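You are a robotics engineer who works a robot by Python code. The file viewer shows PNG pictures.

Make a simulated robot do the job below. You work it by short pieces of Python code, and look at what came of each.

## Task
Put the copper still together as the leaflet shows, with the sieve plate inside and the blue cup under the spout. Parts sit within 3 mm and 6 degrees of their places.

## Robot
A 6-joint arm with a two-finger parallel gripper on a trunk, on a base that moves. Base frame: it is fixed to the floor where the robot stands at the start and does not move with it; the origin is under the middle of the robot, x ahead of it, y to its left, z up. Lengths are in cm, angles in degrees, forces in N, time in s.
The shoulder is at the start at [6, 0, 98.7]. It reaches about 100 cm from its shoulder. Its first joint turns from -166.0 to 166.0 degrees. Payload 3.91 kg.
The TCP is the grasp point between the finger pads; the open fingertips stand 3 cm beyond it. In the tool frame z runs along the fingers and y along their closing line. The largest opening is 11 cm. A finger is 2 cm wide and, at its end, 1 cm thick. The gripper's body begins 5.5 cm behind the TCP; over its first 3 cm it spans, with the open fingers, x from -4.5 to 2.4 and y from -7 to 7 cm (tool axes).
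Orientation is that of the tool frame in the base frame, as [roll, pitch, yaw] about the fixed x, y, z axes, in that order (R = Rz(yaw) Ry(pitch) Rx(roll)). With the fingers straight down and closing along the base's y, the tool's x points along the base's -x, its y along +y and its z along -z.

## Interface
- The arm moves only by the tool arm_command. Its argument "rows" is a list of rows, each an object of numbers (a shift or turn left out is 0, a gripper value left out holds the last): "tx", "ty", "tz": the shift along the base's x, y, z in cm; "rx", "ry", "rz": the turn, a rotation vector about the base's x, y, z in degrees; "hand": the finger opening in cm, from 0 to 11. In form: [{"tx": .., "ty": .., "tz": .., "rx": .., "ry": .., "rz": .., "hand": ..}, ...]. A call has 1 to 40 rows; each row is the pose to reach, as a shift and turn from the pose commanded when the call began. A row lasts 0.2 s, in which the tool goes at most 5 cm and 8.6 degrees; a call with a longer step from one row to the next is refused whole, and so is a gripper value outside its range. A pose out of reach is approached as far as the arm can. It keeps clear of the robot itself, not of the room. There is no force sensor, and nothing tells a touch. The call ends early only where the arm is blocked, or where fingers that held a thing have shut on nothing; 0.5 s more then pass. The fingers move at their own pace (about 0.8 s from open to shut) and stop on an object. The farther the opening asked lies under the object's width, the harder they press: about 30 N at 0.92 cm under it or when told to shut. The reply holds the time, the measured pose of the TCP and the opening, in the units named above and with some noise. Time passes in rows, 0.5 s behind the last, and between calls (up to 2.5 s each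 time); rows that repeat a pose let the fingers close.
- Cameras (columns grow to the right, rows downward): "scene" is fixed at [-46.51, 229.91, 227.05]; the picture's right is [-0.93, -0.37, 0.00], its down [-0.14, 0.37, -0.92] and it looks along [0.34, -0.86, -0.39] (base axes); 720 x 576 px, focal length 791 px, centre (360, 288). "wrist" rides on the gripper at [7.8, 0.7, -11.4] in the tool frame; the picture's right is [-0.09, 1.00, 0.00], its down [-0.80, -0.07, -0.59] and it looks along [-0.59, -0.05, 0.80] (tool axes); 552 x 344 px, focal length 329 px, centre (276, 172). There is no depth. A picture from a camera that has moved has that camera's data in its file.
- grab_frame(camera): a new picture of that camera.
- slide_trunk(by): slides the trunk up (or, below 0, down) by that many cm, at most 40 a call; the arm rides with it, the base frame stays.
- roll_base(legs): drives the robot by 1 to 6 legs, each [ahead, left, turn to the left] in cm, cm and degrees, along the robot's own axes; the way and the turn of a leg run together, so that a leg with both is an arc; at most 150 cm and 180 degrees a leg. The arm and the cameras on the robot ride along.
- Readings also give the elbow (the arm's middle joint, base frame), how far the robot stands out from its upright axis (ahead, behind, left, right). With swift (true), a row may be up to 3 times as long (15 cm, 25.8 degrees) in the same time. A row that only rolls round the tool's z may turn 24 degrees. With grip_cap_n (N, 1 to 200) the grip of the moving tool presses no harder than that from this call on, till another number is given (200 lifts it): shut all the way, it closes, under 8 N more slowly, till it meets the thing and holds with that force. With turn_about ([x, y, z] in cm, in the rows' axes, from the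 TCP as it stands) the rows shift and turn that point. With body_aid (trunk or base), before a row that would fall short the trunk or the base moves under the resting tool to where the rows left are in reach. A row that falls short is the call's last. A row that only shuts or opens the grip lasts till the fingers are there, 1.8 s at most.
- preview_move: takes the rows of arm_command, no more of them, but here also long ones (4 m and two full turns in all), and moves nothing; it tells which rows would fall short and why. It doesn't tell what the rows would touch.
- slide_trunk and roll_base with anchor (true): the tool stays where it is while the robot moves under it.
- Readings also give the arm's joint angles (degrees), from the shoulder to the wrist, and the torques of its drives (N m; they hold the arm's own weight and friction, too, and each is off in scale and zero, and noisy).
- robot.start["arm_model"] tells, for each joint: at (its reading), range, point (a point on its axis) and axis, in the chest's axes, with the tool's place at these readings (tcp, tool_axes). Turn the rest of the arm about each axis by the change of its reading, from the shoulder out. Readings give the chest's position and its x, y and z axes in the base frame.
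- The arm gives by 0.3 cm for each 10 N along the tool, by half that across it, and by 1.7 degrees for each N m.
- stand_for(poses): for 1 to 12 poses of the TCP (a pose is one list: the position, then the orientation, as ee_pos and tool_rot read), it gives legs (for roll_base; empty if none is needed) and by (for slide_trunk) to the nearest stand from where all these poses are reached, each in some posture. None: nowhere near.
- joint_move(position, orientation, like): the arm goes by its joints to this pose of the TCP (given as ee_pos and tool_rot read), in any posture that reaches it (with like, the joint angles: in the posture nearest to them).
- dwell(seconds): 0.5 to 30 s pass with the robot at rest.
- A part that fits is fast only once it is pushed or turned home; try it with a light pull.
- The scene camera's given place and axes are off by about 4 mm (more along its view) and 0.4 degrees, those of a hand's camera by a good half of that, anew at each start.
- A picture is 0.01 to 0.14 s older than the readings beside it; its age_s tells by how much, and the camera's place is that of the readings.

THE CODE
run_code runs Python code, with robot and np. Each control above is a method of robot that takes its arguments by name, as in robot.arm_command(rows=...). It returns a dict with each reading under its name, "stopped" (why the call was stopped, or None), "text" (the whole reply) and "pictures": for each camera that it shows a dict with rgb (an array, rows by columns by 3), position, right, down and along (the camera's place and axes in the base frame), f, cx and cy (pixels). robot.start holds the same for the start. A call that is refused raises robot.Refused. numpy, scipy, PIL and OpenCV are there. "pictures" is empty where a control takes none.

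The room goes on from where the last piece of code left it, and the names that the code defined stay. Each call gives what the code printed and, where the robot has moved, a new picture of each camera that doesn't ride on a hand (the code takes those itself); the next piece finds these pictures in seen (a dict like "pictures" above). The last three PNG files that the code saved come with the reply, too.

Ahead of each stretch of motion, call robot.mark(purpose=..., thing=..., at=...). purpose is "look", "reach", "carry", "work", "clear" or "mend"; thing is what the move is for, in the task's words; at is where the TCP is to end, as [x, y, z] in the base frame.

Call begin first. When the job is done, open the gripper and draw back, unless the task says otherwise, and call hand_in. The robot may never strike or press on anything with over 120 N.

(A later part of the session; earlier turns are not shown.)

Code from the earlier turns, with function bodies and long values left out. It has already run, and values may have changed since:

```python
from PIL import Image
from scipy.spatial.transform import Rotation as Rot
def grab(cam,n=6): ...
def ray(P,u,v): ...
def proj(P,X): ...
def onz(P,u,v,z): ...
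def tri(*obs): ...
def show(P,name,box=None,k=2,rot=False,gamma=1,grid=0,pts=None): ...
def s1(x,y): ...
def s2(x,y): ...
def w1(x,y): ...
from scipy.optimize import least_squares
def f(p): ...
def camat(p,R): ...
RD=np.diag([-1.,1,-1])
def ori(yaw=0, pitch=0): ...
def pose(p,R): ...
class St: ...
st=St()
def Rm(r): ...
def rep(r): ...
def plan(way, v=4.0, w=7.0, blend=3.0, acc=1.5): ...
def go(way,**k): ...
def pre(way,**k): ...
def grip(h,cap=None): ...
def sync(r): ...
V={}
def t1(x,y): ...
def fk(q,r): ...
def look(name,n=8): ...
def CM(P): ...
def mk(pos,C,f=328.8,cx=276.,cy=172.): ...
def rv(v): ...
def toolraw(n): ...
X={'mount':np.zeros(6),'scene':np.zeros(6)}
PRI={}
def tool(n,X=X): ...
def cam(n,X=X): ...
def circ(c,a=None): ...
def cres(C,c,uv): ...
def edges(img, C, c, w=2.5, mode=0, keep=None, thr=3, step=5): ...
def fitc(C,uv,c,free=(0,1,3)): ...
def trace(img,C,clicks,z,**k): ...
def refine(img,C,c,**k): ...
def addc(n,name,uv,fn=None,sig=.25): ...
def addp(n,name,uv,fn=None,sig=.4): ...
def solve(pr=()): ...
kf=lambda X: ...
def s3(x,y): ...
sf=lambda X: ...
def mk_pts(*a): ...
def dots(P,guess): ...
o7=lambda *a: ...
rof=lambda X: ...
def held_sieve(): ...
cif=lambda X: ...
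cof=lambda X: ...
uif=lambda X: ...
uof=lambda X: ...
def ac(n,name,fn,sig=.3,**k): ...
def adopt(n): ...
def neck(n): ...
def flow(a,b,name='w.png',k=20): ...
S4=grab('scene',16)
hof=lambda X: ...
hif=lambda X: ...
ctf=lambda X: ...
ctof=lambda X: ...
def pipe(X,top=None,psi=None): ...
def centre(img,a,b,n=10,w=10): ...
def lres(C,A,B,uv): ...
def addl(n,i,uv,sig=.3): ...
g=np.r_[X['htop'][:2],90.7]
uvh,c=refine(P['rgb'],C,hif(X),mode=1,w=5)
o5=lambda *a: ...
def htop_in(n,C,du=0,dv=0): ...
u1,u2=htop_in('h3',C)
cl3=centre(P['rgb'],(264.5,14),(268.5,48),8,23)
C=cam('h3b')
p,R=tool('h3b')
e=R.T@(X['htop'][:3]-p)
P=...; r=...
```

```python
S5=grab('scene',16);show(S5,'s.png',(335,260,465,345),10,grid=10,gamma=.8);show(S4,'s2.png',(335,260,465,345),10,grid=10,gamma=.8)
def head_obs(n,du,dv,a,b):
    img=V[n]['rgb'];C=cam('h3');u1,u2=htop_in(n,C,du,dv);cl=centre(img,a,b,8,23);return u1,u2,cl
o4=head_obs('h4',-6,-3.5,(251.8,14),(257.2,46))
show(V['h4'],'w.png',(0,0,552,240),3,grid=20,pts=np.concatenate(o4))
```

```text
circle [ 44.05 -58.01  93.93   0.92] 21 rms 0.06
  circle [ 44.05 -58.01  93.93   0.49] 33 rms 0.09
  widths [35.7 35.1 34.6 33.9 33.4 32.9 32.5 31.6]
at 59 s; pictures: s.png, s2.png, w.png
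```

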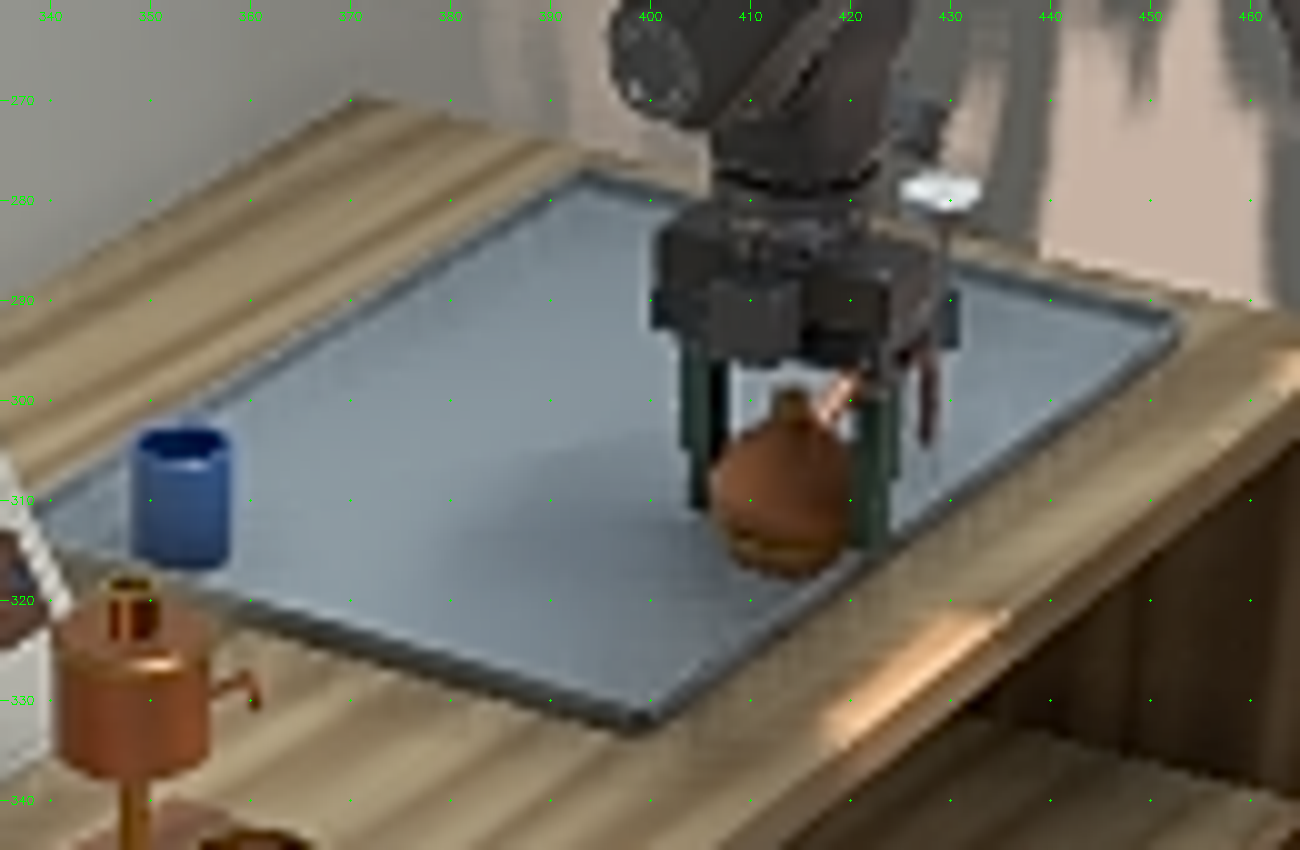

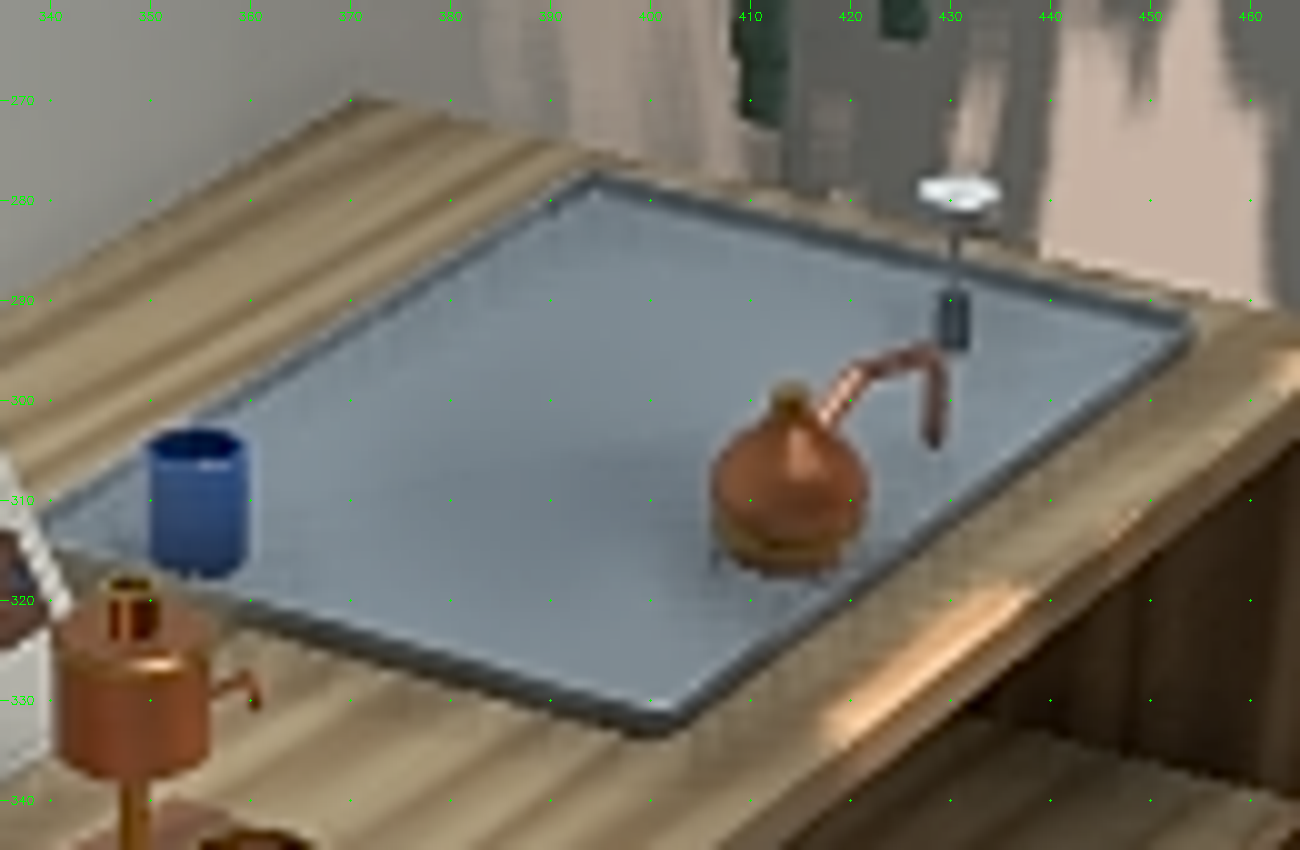

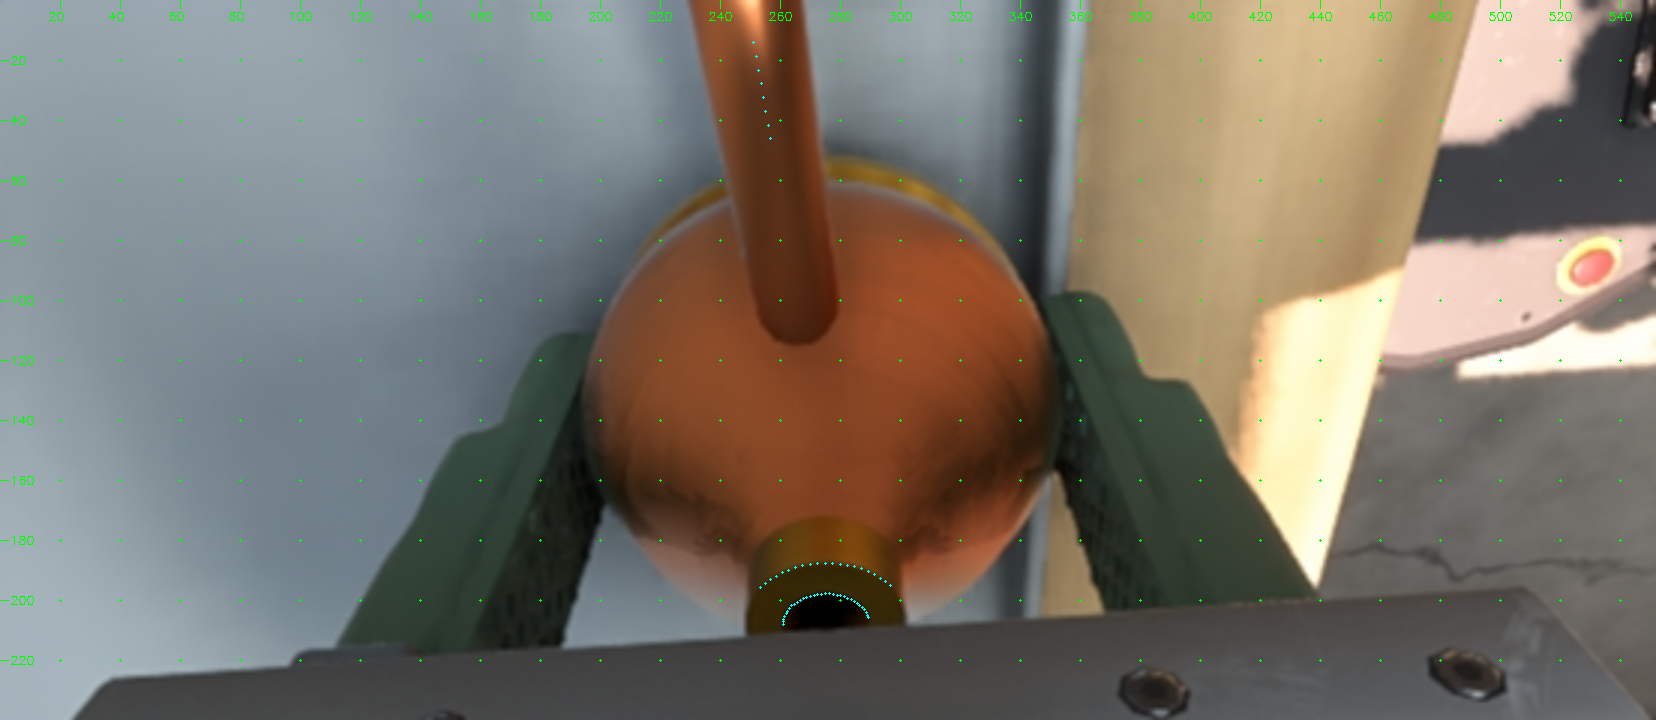

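```python
def fit_head(C,o):
    u1,u2,cl=o
    def f(x):
        Y=dict(X);Y['htop']=np.r_[x[:2],X['htop'][2:]]
        return np.r_[cres(C,hof(Y),u1),cres(C,hif(Y),u2),lres(C,*pipe(Y,psi=x[2])[:2],cl)]
    return least_squares(f,np.r_[X['htop'][:2],X['pipe'][0]]).x
x3=fit_head(cam('h3'),(u1,u2,cl3));x4=fit_head(cam('h4'),o4);print(x3,x4)
p,R=tool('h4');Y=dict(X);Y['htop']=np.r_[x4[:2],X['htop'][2:]]
hb=R.T@(np.r_[x4[:2],86.6]-p);he=R.T@(pipe(Y,psi=x4[2])[4]-[0,0,.45]-p);hz=R.T@[0,0,1];print(hb,he,hz*57.3,p)
print('scene check',proj(cam('S'),pipe(Y,psi=x4[2])[3:]),centre(S5['rgb'],(427.8,299),(427.8,302.5),4,3.5).mean(0))
d=X['sock'][:2]-X['ct'][:2];tgt=np.degrees(np.arctan2(d[1],d[0]))
Rg=rv([0,0,tgt-x4[2]])@R;print(Rot.from_matrix(Rg@RD.T).as_rotvec(degrees=True))
g=np.r_[X['ct'][:2]-(Rg@hb)[:2],109.];print(g)
robot.mark(purpose='carry',thing='head of the still',at=[g[0],g[1],105.2])
r=go([(st.p+[0,0,17],None,None),([50,-36,114],rv([0,0,-4])@st.R,None),(np.r_[g[:2],114],Rg,None),(g,None,None)],v=4.4,blend=6,acc=1.0)
P=look('h5');C=cam('h5');show(P,'w.png',(150,0,410,220),5,grid=10,pts=np.r_[np.concatenate(o4),proj(C,circ(ctf(X))),proj(C,circ(ctof(X)))])
S6=grab('scene',16);show(S6,'s.png',(300,285,370,350),16,grid=5,gamma=.7)
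```

```text
[  43.88  -57.82 -101.24] [ 43.9  -57.74 -99.47]
[ 0.13 -0.03  4.13] [13.03 -0.28  3.99] [ -0.07   0.58 -57.3 ] [ 43.93 -57.62  90.73]
  widths [4.5 4.5 4.5 4.4]
scene check [[427.7  297.3 ]
 [427.48 303.27]] [426.54 300.75]
[ 0.55  0.28 68.59]
[ 59.72  -1.31 109.  ]
t 64.6 pos [59.82, -1.47, 108.96] dp [ 0.1  -0.16 -0.04] dr [ 0.2   0.16 -0.09] grip 6.65 stop None 
   q [-37.7, 51.8, 0.0, 45.4, 0.9, 83.0, -30.4] tau [-0.87, -29.93, 0.48, -9.0, -0.99, -0.09, 0.19]
at 65 s; pictures: scene, w.png, s.png
```

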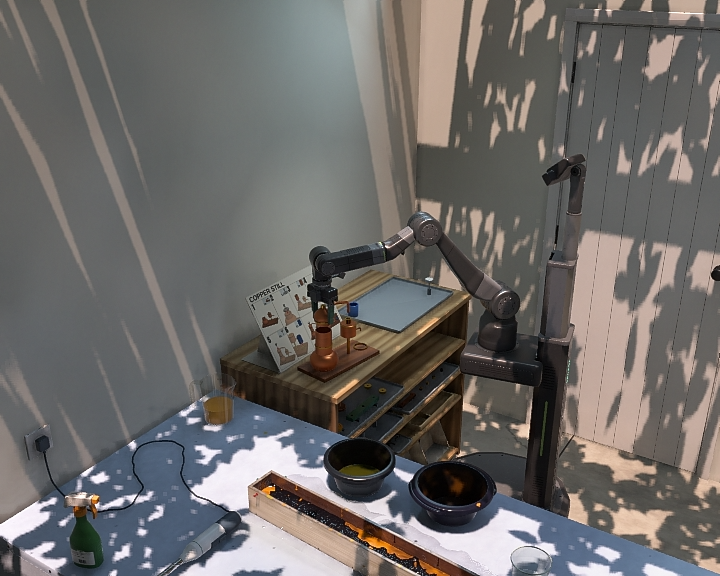

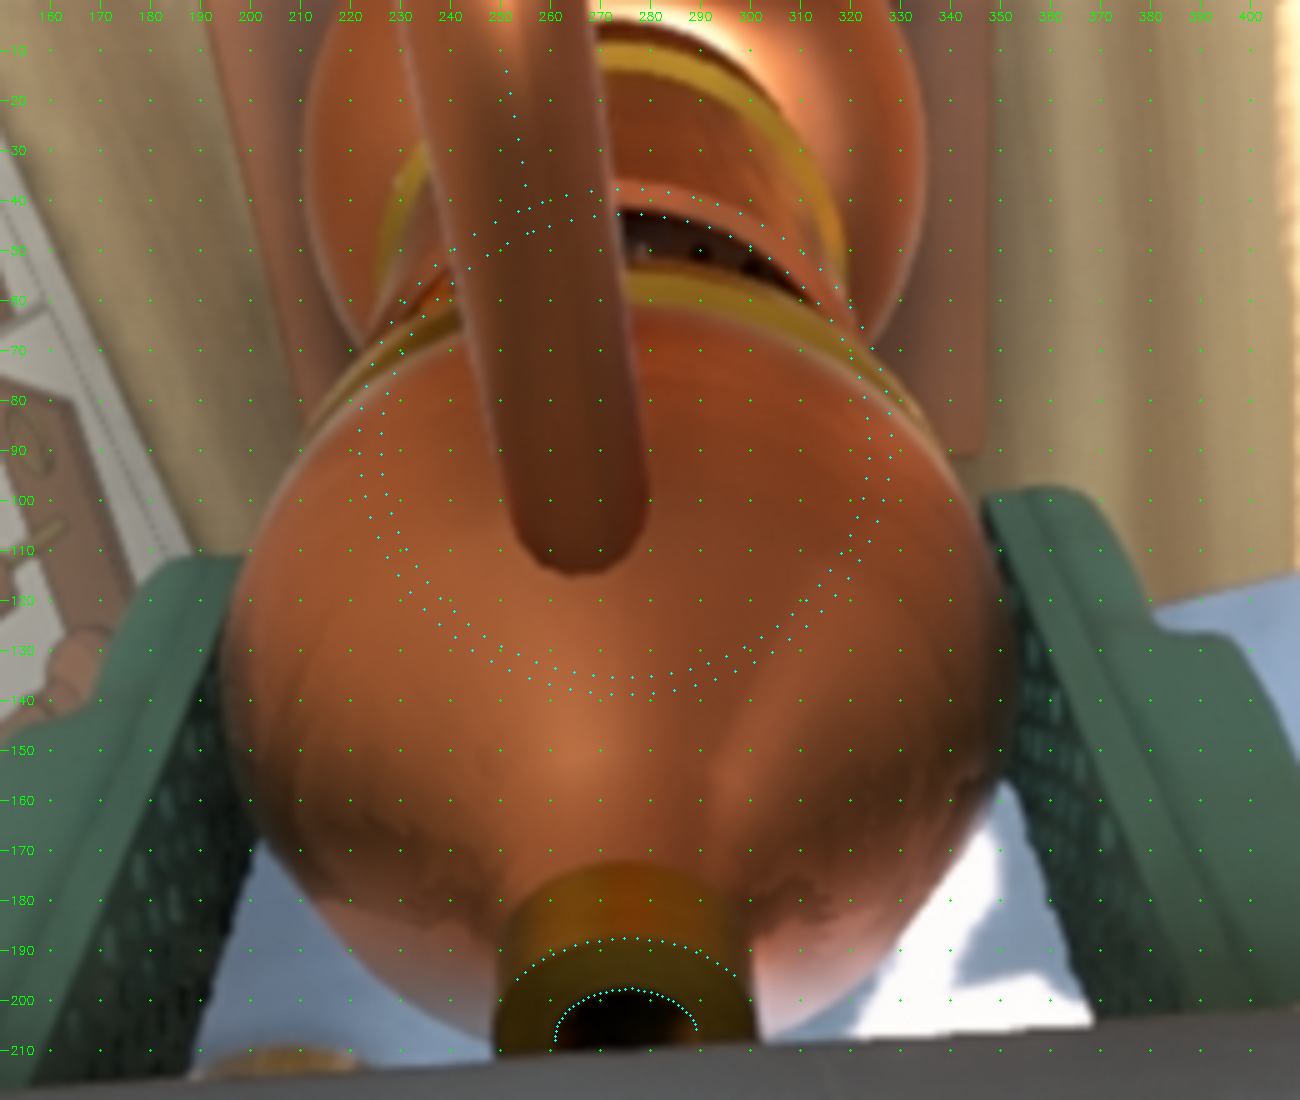

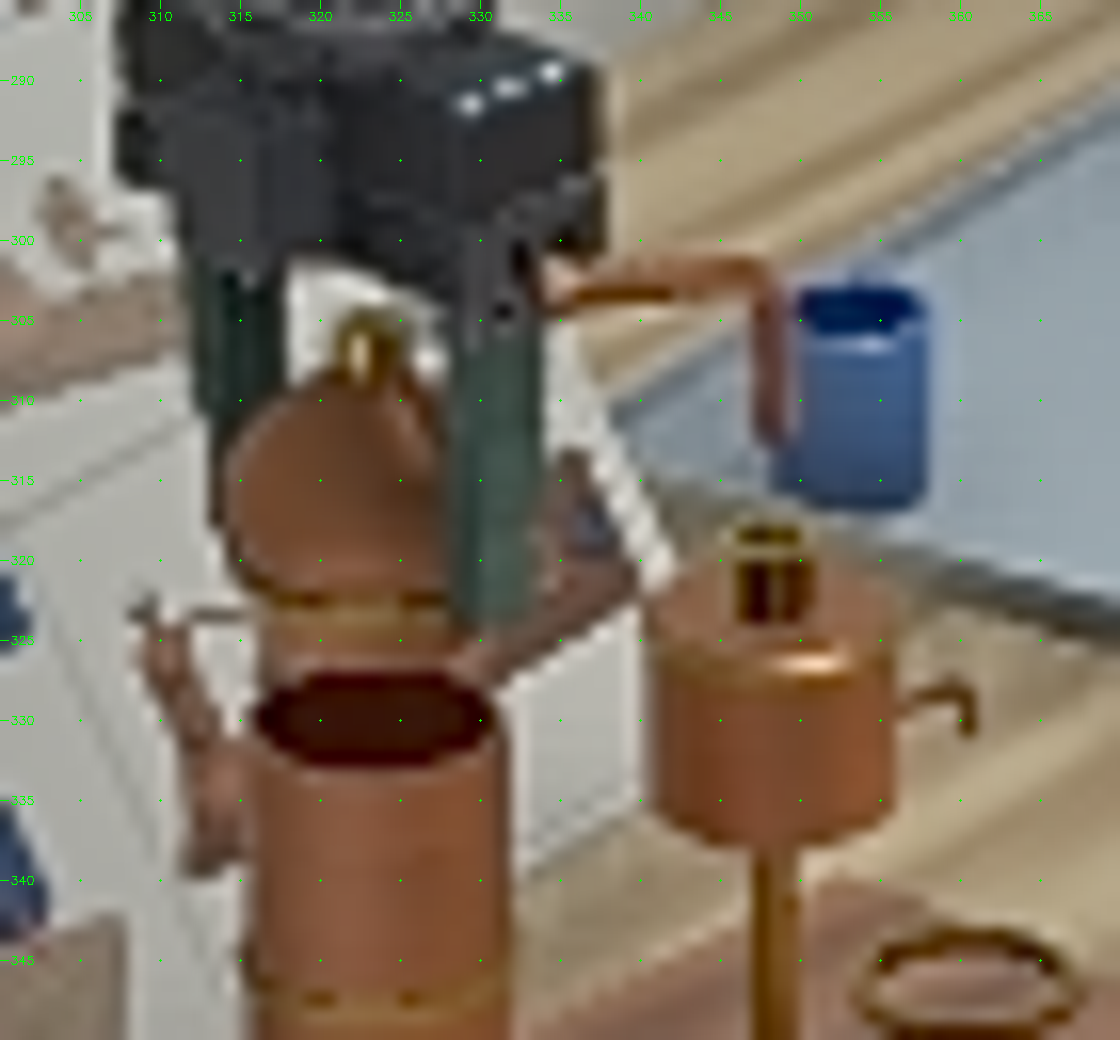

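```python
ua=edges(P['rgb'],C,ctf(X),w=3,mode=1,keep=lambda u,v:(277<u<309 and v<60) or (231<u<240 and v<66),step=2)
ub=edges(P['rgb'],C,ctof(X),w=3,mode=-1,keep=lambda u,v:(277<u<310 and v<60) or (226<u<238 and v<66),step=2,thr=1.5)
addc('h5','ct',ua,ctf,sig=.4);addc('h5','cto',ub,ctof,sig=.4);addp('h5','c2',o5((985,458))[0],sig=.7)
solve(['ct','sock','v_h5'])
p,R=tool('h4');x4=fit_head(cam('h4'),o4);Y=dict(X);Y['htop']=np.r_[x4[:2],X['htop'][2:]]
hb=R.T@(np.r_[x4[:2],86.6]-p);he=R.T@(pipe(Y,psi=x4[2])[4]-[0,0,.45]-p);hz=R.T@[0,0,1]
p,R=tool('h5');eb=p+R@hb-X['ct'];ee=p+R@he-X['sock'][:3];print(eb,ee,R@hz*57.3,p-st.p)
print(proj(cam('S'),[p+R@he,X['sock'][:3],p+R@hb,X['ct']]))
C=cam('h5');show(P,'w.png',(200,0,350,100),9,grid=10,pts=np.r_[ua,ub],gamma=.7)
```

```text
cost 102.7 2276 big: {('s2', 'sv2c'): 2.2, ('h5', 'cto'): 4.1}
mount [ 0.07  0.05  0.34 -0.01 -0.03  0.05] +- [0.03 0.1  0.13 0.1  0.09 0.07]
ct [ 59.65  -1.43 102.52] +- [0.06 0.05 0.18]
sock [ 55.18 -13.55 102.38   1.12   0.76] +- [0.06 0.06 0.2  0.01 0.01]
v_h5 [ 0.02 -0.01  0.07 -0.02  0.01  0.01] +- [0.05 0.05 0.08 0.08 0.08 0.08]
[ 0.08 -0.11  2.4 ] [ 0.06 -0.09  2.6 ] [ 0.26 -0.2  57.3 ] [ 0.07 -0.13  0.05]
[[348.02 312.19]
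 [348.12 318.7 ]
 [323.37 323.62]
 [323.56 329.82]]
at 65 s; pictures: w.png
```

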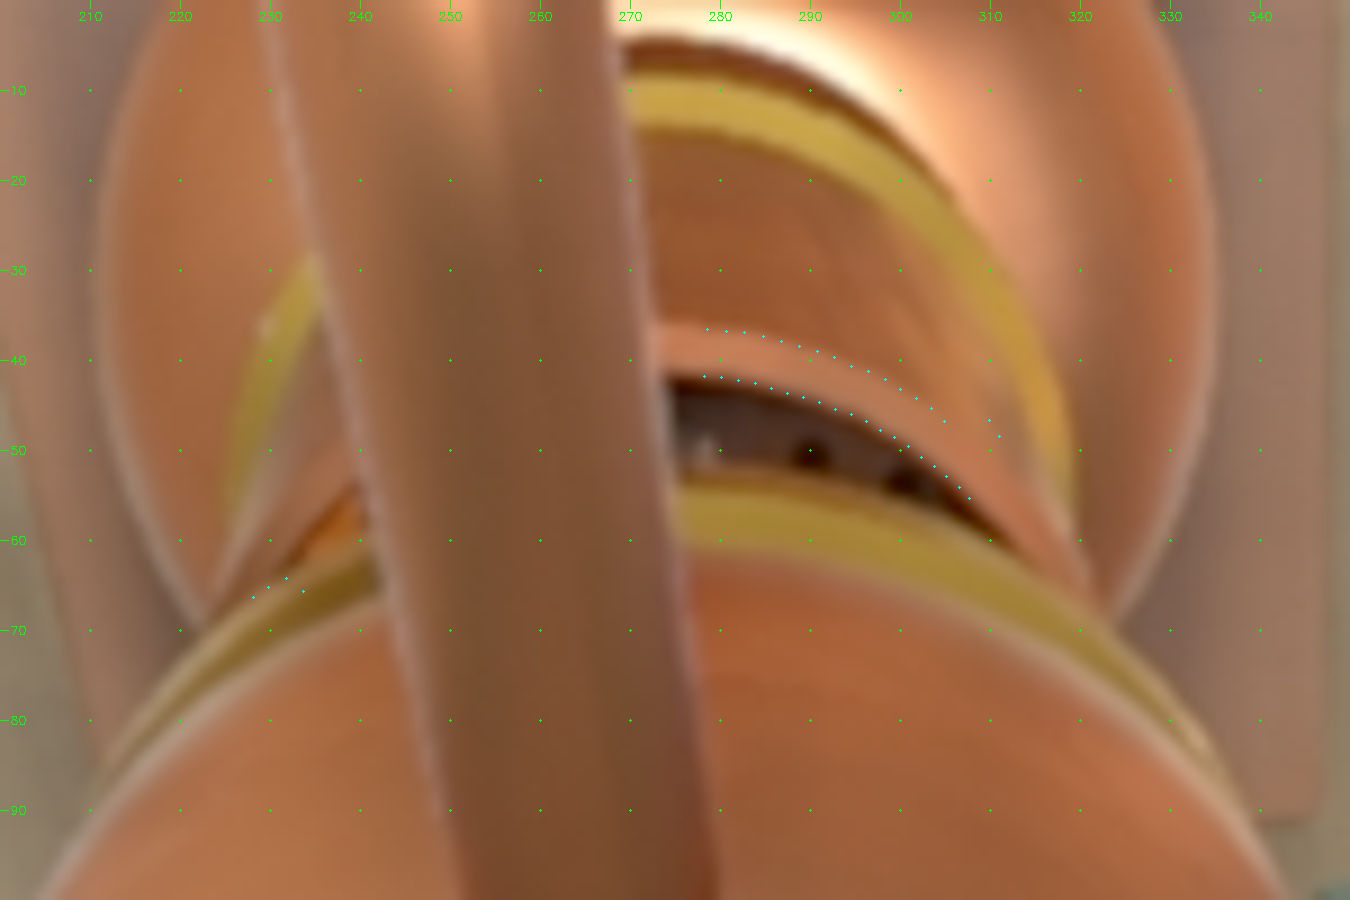

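```python
ua=np.r_[ua[ua[:,0]>270],[[232.3,61.9],[235.3,57.6],[238.7,54.0]]];ub=ub[(ub[:,0]>270)&(ub[:,0]<306)]
addc('h5','ct',ua,ctf,sig=.4);addc('h5','cto',ub,ctof,sig=.4);solve(['ct','v_h5'])
p,R=tool('h5');eb=p+R@hb-X['ct'];ee=p+R@he-X['sock'][:3];print(eb,ee)
adopt('h5');g=np.r_[st.p[:2]-eb[:2],104.9]
r=go([(np.r_[g[:2],st.p[2]-.9],None,None),(g,None,None)],v=.7,acc=.5,blend=.3)
P=look('h6');C=cam('h6');show(P,'w.png',(150,0,410,220),5,grid=10,pts=np.concatenate(o4))
S7=grab('scene',16);show(S7,'s.png',(300,295,370,360),16,grid=5,gamma=.7)
```

```text
cost 78.9 2273 big: {('s2', 'sv2c'): 2.2}
mount [ 0.07  0.09  0.37 -0.02 -0.01  0.06] +- [0.03 0.1  0.13 0.09 0.09 0.07]
ct [ 59.72  -1.46 102.56] +- [0.06 0.05 0.18]
v_h5 [-0.04  0.04 -0.   -0.    0.02  0.01] +- [0.05 0.06 0.07 0.08 0.08 0.08]
[-0.05 -0.02  2.29] [-0.07 -0.    2.53]
offset [ 0.02 -0.08 -0.02]
t 66.2 pos [59.92, -1.44, 105.37] dp [ 0.13 -0.07  0.47] dr [ 0.28  0.35 -0.09] grip 6.65 stop None 
   q [-37.7, 53.8, 0.0, 47.9, 0.9, 78.5, -30.3] tau [0.78, -23.18, 0.67, -6.41, -0.71, -0.09, 0.01]
at 66 s; pictures: scene, w.png, s.png
```

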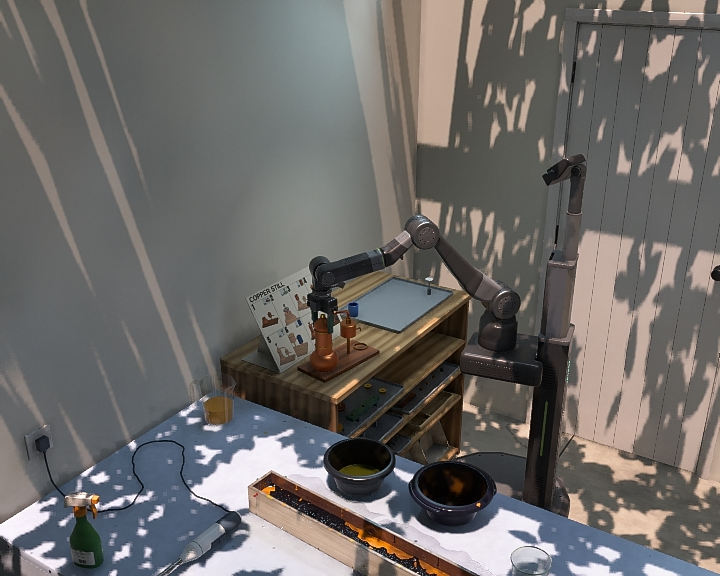

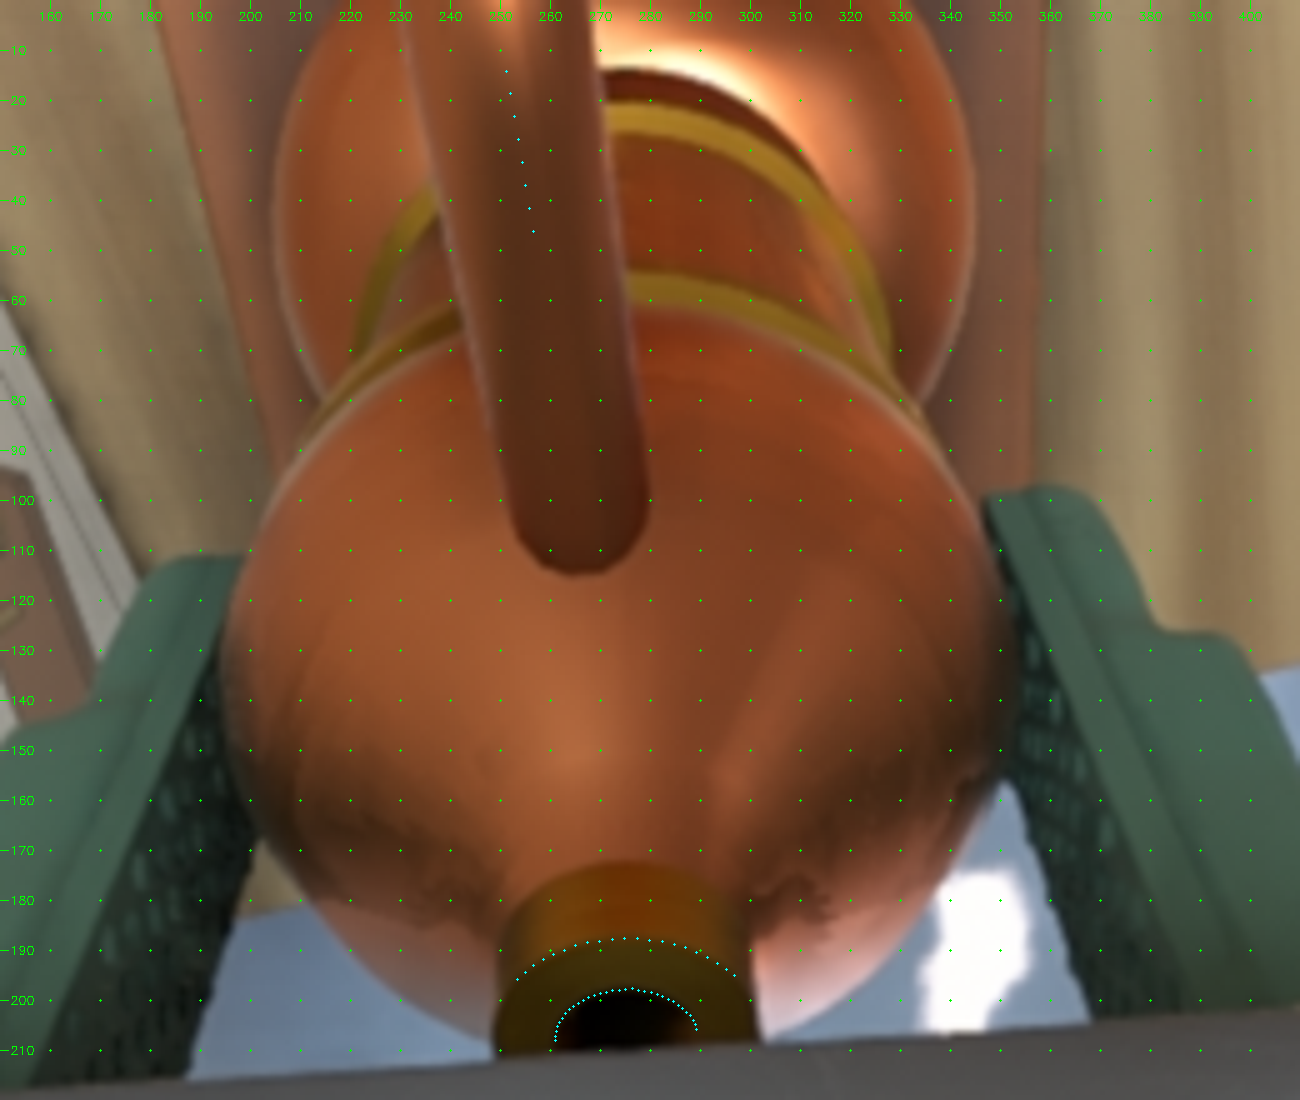

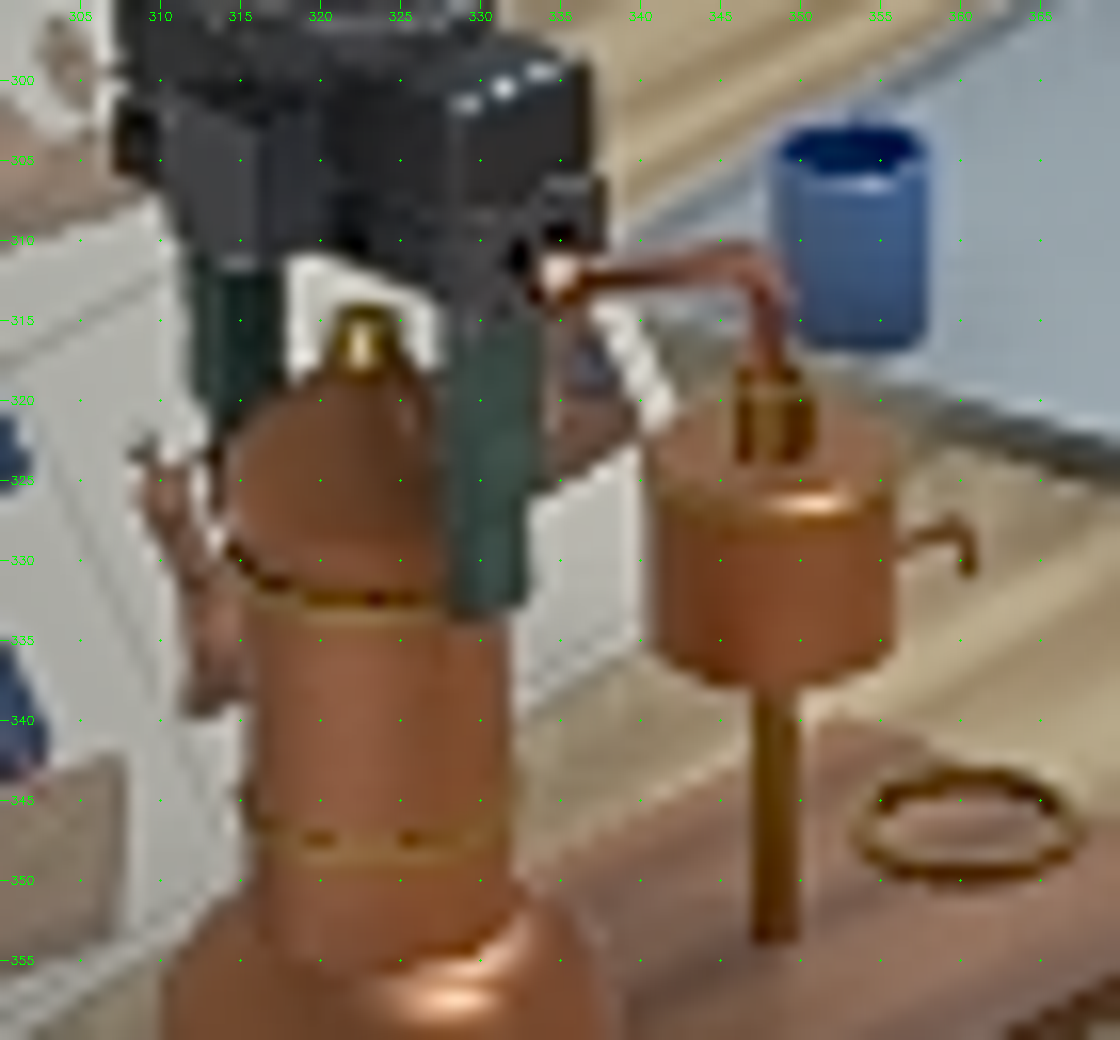

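```python
robot.mark(purpose='work',thing='head of the still',at=[59.85,-1.4,105.3])
z0=r['ee_pos'][2]
r=go([(st.p+[0,0,-.5],None,None)],v=.3,acc=.3);look('h7');print(tool('h6')[0],tool('h7')[0])
assert abs(r['ee_pos'][2]-z0)<.35
robot.mark(purpose='clear',thing='head of the still',at=[59.5,-3,118])
r=robot.arm_command(rows=[{'tz':.8},{'tz':.8,'hand':9.}]);st.p=st.p+[0,0,.8];st.h=9.;rep(r)
r=go([(st.p+[0,0,8],None,None),([59.3,-3,118],ori(55),None)],v=4,acc=1.3,blend=2)
P=look('e1');C=cam('e1');show(P,'w2.png',(0,0,552,240),3,grid=20,pts=proj(C,circ([*X['ct'][:2],108.55,.92])))
robot.mark(purpose='reach',thing='thermometer',at=[44.4,-81.2,95.3])
r=go([([46,-72,114],ori(15),6.5),([44.4,-81.2,103],ori(10),6.5)],v=4.7,blend=9)
P=look('m1');C=cam('m1');show(P,'w.png',(180,0,380,170),6,grid=10,pts=proj(C,[[44.4,-81.2,94.1]]))
S8=grab('scene',16);show(S8,'s.png',(295,265,450,385),9,grid=10)
```

```text
t 67.0 pos [59.92, -1.44, 105.37] dp [ 0.13 -0.07  0.97] dr [ 0.37  0.31 -0.09] grip 6.65 stop None 
   q [-37.7, 53.9, 0.0, 47.8, 0.9, 78.4, -30.4] tau [0.61, -17.92, 0.71, -1.69, 0.05, 0.1, 0.09]
[ 59.86  -1.35 105.34] [ 59.85  -1.35 105.33]
t 67.9 pos [59.8, -1.61, 105.18] dp [ 0.01 -0.24 -0.02] dr [ 0.37  0.31 -0.09] grip 9.05 stop None 
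   q [-37.7, 53.6, 0.0, 48.4, 0.9, 78.2, -30.4] tau [-0.54, -29.54, 0.71, -8.41, -0.9, -0.26, 0.18]
t 69.8 pos [59.58, -2.91, 118.1] dp [0.28 0.09 0.1 ] dr [ 0.2   0.11 -0.2 ] grip 9.05 stop None 
   q [-37.0, 47.5, 0.0, 38.9, 0.3, 93.4, -17.5] tau [-0.26, -27.62, 0.92, -9.31, -0.85, -0.16, 0.12]
t 75.1 pos [44.55, -81.13, 103.01] dp [0.15 0.07 0.01] dr [ 0.12 -0.08  0.  ] grip 6.46 stop None 
   q [41.6, 46.3, 0.0, 66.2, 0.2, 67.3, -51.2] tau [-0.39, -25.86, 0.74, -7.48, -0.9, -0.24, 0.13]
at 75 s; pictures: scene, w2.png, w.png, s.png
```

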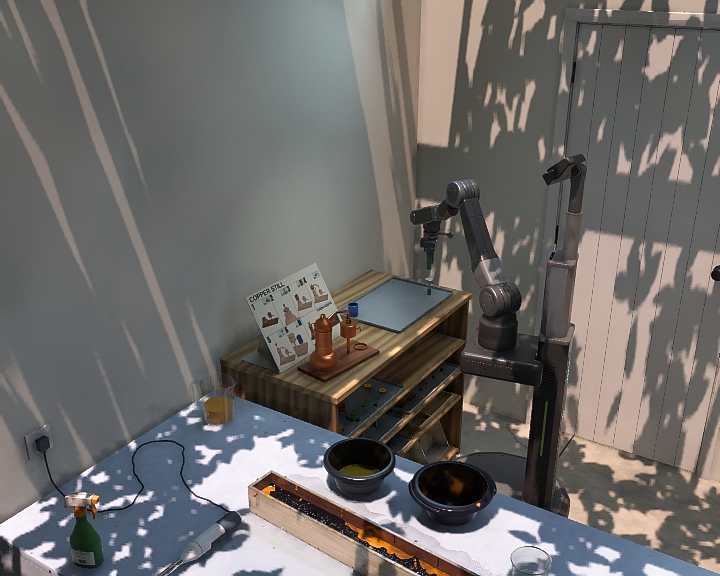

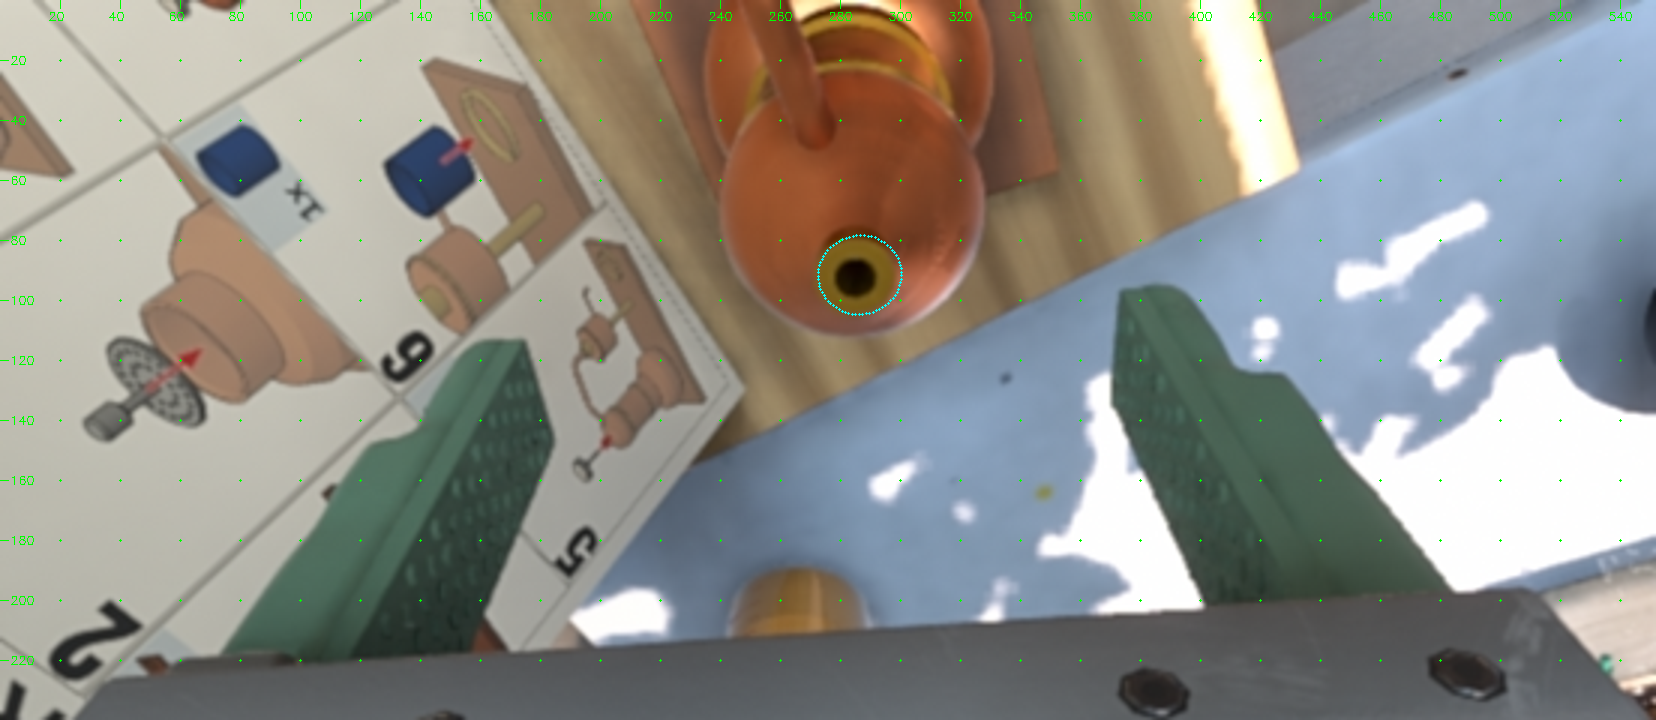

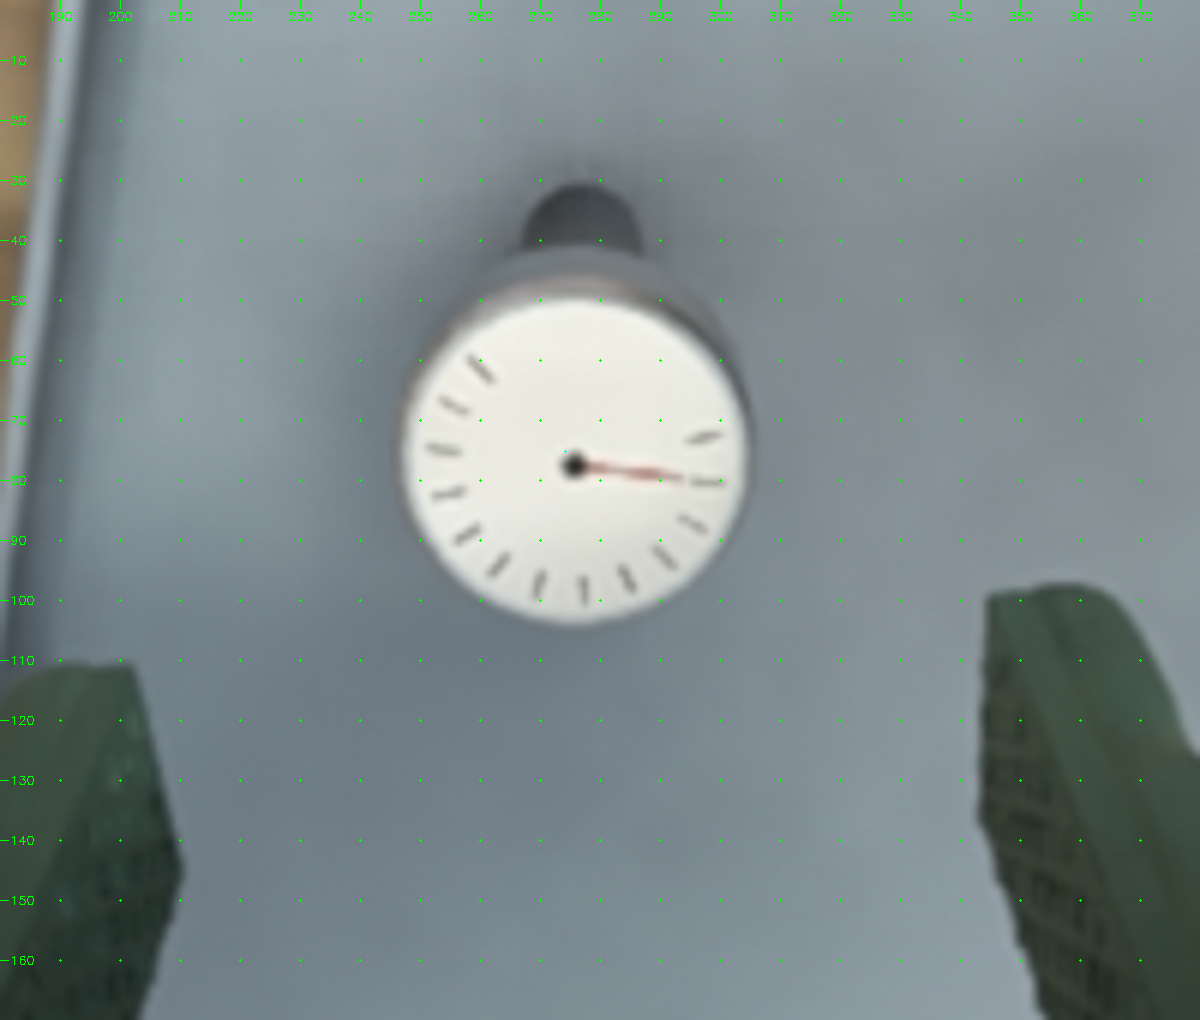

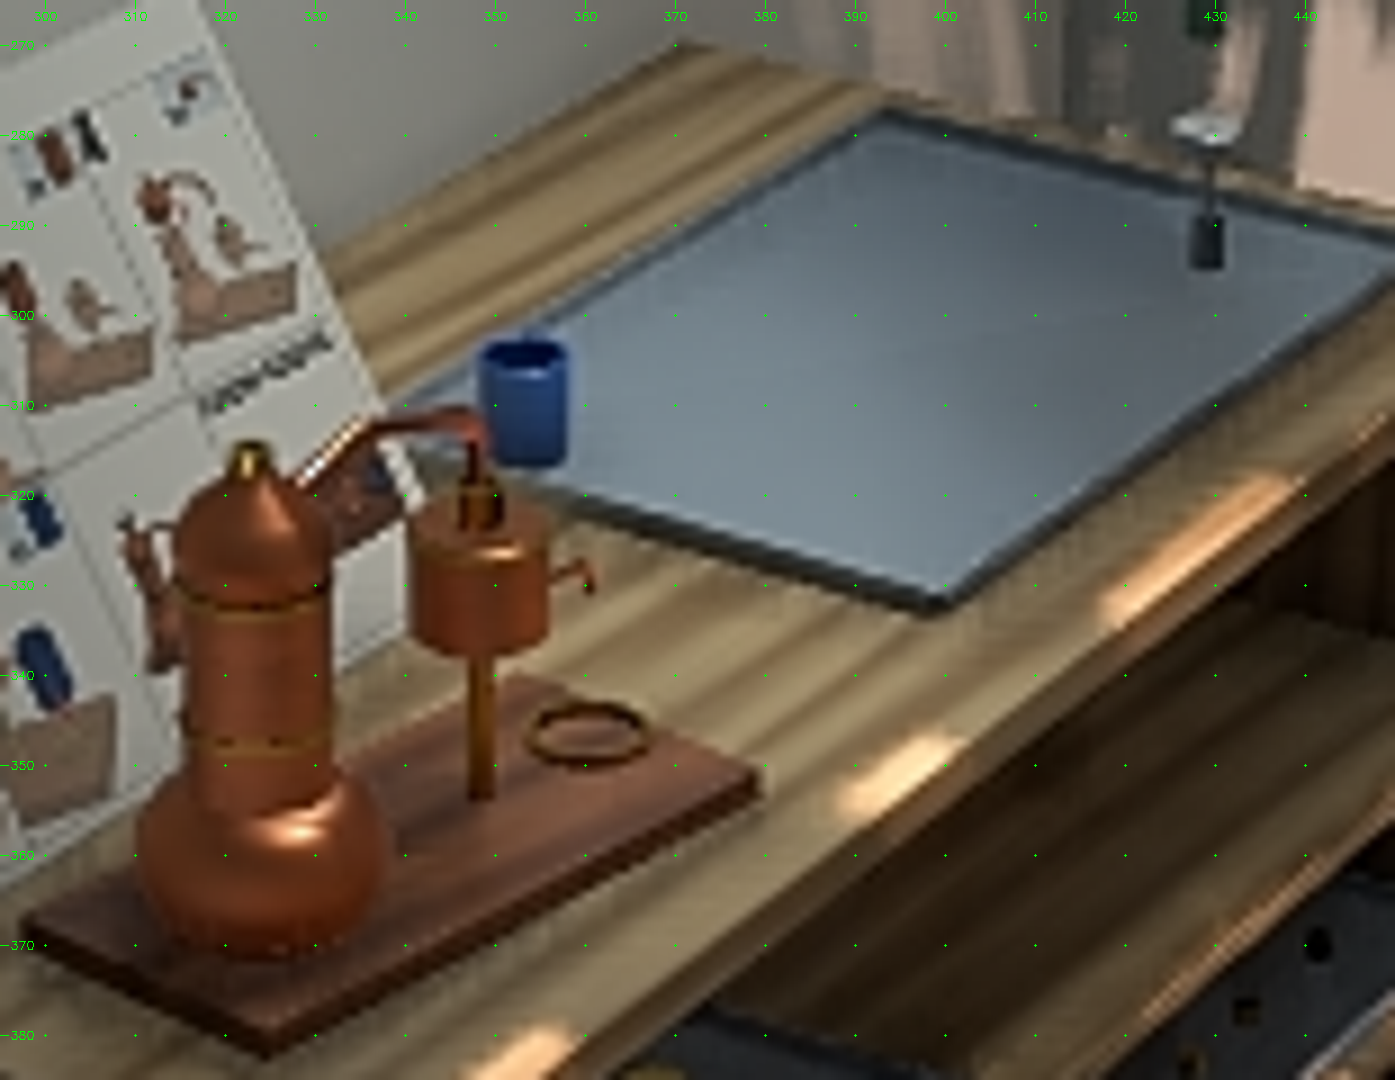

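```python
X['hole']=np.r_[X['ct'][:2],108.55];hlf=lambda X:np.r_[X['hole'],X['htop'][4]]
PRI['hole']=lambda X:(X['hole'][2]-X['htop'][2]-14.6)/.08
ac('e1','hole',hlf,mode=1,w=3.5);addp('e1','lbl',(747/3,389/3),sig=.7);addp('e1','c2',(1059/3,171/3),sig=.7)
X['dl2']=np.array([44.55,-81.1]);X['dr']=np.array([1.8]);df1=lambda X:np.r_[X['dial'][:2],X['dial'][2]-.05,X['dr']];df2=lambda X:np.r_[X['dl2'],X['dial'][2]-.05,X['dr']]
ac('m1','dl2',df2,mode=-1,w=4);ac('h1','dlc',df1,mode=-1,w=3,sig=.5);ac('t1','dlc',df1,mode=-1,w=3,sig=.5)
solve(['hole','dial','dl2','dr','tip','ct'])
print('holder base now',fitc(cam('m1'),np.array([180,0])+np.array([(523,240),(545,198),(580,184),(620,200),(642,245)])/6,[44.5,-81,86.6,.85]))
print('holder base before',tri((cam('t1'),155+435/11,125+175/11),(cam('h1'),258/3,290/3)),'top',tri((cam('t1'),155+393/11,125+298/11),(cam('h1'),226/3,317/3)))
print('dial bottom',fitc(cam('t1'),np.array([155,125])+np.array([(200,370),(290,340),(420,380),(487,480)])/11,df1(X),free=(2,3)),fitc(cam('h1'),np.array([(120,320),(160,318),(205,345),(228,390)])/3,df1(X),free=(2,3)))
ims=[]
for n,(u,v) in (('l2',(409,11)),('p1',(148,178)),('d1',(197,173)),('l1',(90,50))):
    ims.append(np.array(Image.fromarray(V[n]['rgb'].astype(np.uint8)).crop((u-10,v-10,u+10,v+10)).resize((400,400),Image.BICUBIC)))
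Image.fromarray(np.hstack(ims)).save('w.png')
```

```text
circle [ 59.83  -1.46 108.55   0.45] 72 rms 0.09
  circle [ 44.6  -81.07  93.99   1.77] 71 rms 0.51
  circle [ 43.84 -81.22  93.99   1.77] 72 rms 0.16
  circle [ 43.82 -81.19  93.99   1.78] 72 rms 0.12
cost 93.0 2577 big: {('s2', 'sv2c'): 2.2}
mount [ 0.07  0.1   0.36 -0.03 -0.02  0.06] +- [0.03 0.1  0.13 0.09 0.09 0.07]
hole [ 59.84  -1.47 108.59] +- [0.07 0.07 0.21]
dial [ 43.81 -81.16  94.09] +- [0.07 0.21 0.29]
dl2 [ 44.59 -81.08] +- [0.12 0.07]
dr [1.77] +- [0.02]
tip [0.05 0.94 2.76 0.04] +- [0.06 0.02 0.17 0.03]
ct [ 59.72  -1.45 102.56] +- [0.06 0.05 0.18]
holder base now (array([ 44.36, -81.  ,  86.6 ,   0.8 ]), array([ 0.04, -0.01, -0.11,  0.16, -0.07]))
holder base before (array([ 43.51, -80.05,  88.16]), [array([-0.28,  0.16]), array([0.45, 0.01])]) top (array([ 43.92, -81.55,  88.65]), [array([ 0.14, -0.09]), array([-0.24, -0.  ])])
dial bottom (array([ 43.81, -81.16,  92.95,   1.85]), array([-0.01, -0.05,  0.04,  0.01])) (array([ 43.81, -81.16,  93.24,   1.96]), array([ 0.  , -0.38,  0.16,  0.08]))
at 75 s; pictures: w.png
```

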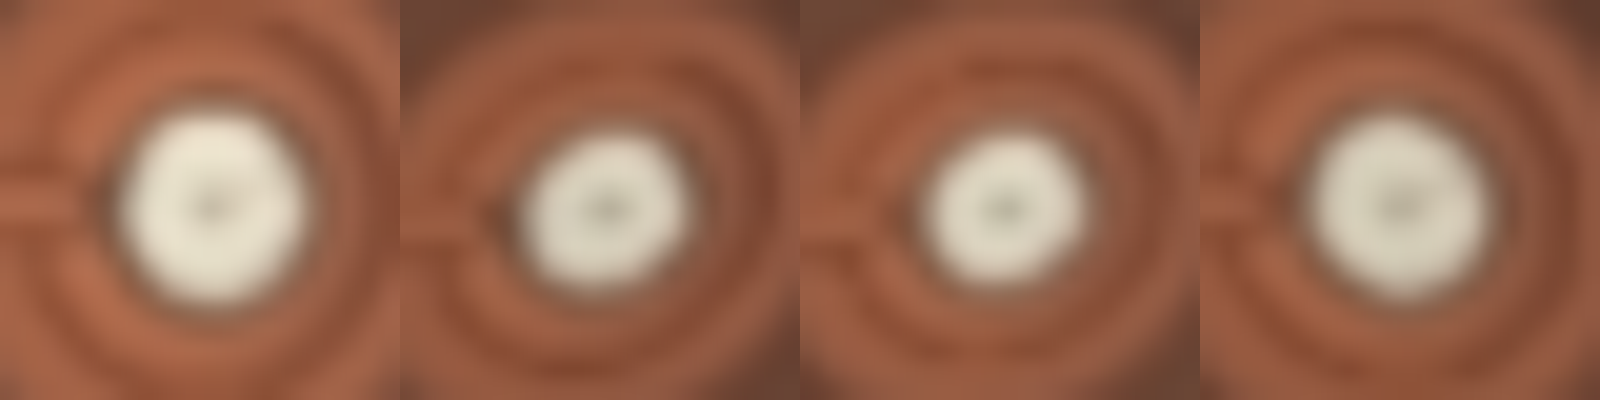

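```python
C=cam('m1');c0=onz(C,180+574/6,466/6,94.05)
tk=[(704,437),(708,483),(692,522),(665,557),(627,579),(584,590),(540,585),(499,566),(468,533),(449,494),(444,450),(454,405),(481,369),(675,477)]
ang=[np.degrees(np.arctan2(*(onz(C,180+u/6,v/6,94.03)-c0)[1::-1])) for u,v in tk];print(np.round(ang,1))
adopt('m1');g=np.r_[X['dl2'],95.0]
r=go([(g,None,None)],v=2.6,acc=1.0)
P=look('m2');C=cam('m2');show(P,'w.png',(180,40,380,210),6,grid=10,pts=proj(C,circ(df2(X))))
uvd,c=refine(P['rgb'],C,df2(X),mode=-1,w=5)
p,R=tool('m2');e=R.T@(c[:3]-p);print(e)
if len(uvd)>40 and abs(e[1])<.15 and abs(e[0])<.35:
    addc('m2','dl2',uvd,df2,sig=.4);r=grip(0,20)
    P=look('m3');show(P,'w2.png',(180,40,380,210),6,grid=10,pts=uvd)
```

```text
[ 107.5   87.1   68.6   48.9   29.3    9.3  -10.6  -31.1  -51.9  -71.9
  -92.  -112.4 -131.9   88.1]
offset [0.12 0.06 0.  ]
t 76.8 pos [44.59, -81.13, 94.85] dp [-0.   -0.05 -0.15] dr [ 0.23 -0.16  0.  ] grip 6.46 stop None 
   q [41.5, 52.5, 0.0, 69.4, 0.3, 57.9, -51.1] tau [-1.0, -26.52, 0.73, -6.81, -0.81, -0.27, 0.18]
  circle [ 44.6  -81.07  94.04   1.76] 53 rms 0.72
[-0.02 -0.03  0.91]
t 78.6 pos [44.58, -81.12, 94.85] dp [-0.01 -0.04 -0.15] dr [ 0.08  0.12 -0.1 ] grip 3.7 stop None 
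   q [41.4, 52.6, 0.0, 69.3, 0.0, 58.2, -50.9] tau [-0.87, -27.07, 0.19, -7.5, -0.8, -0.47, 0.17]
at 79 s; pictures: scene, w.png, w2.png
```

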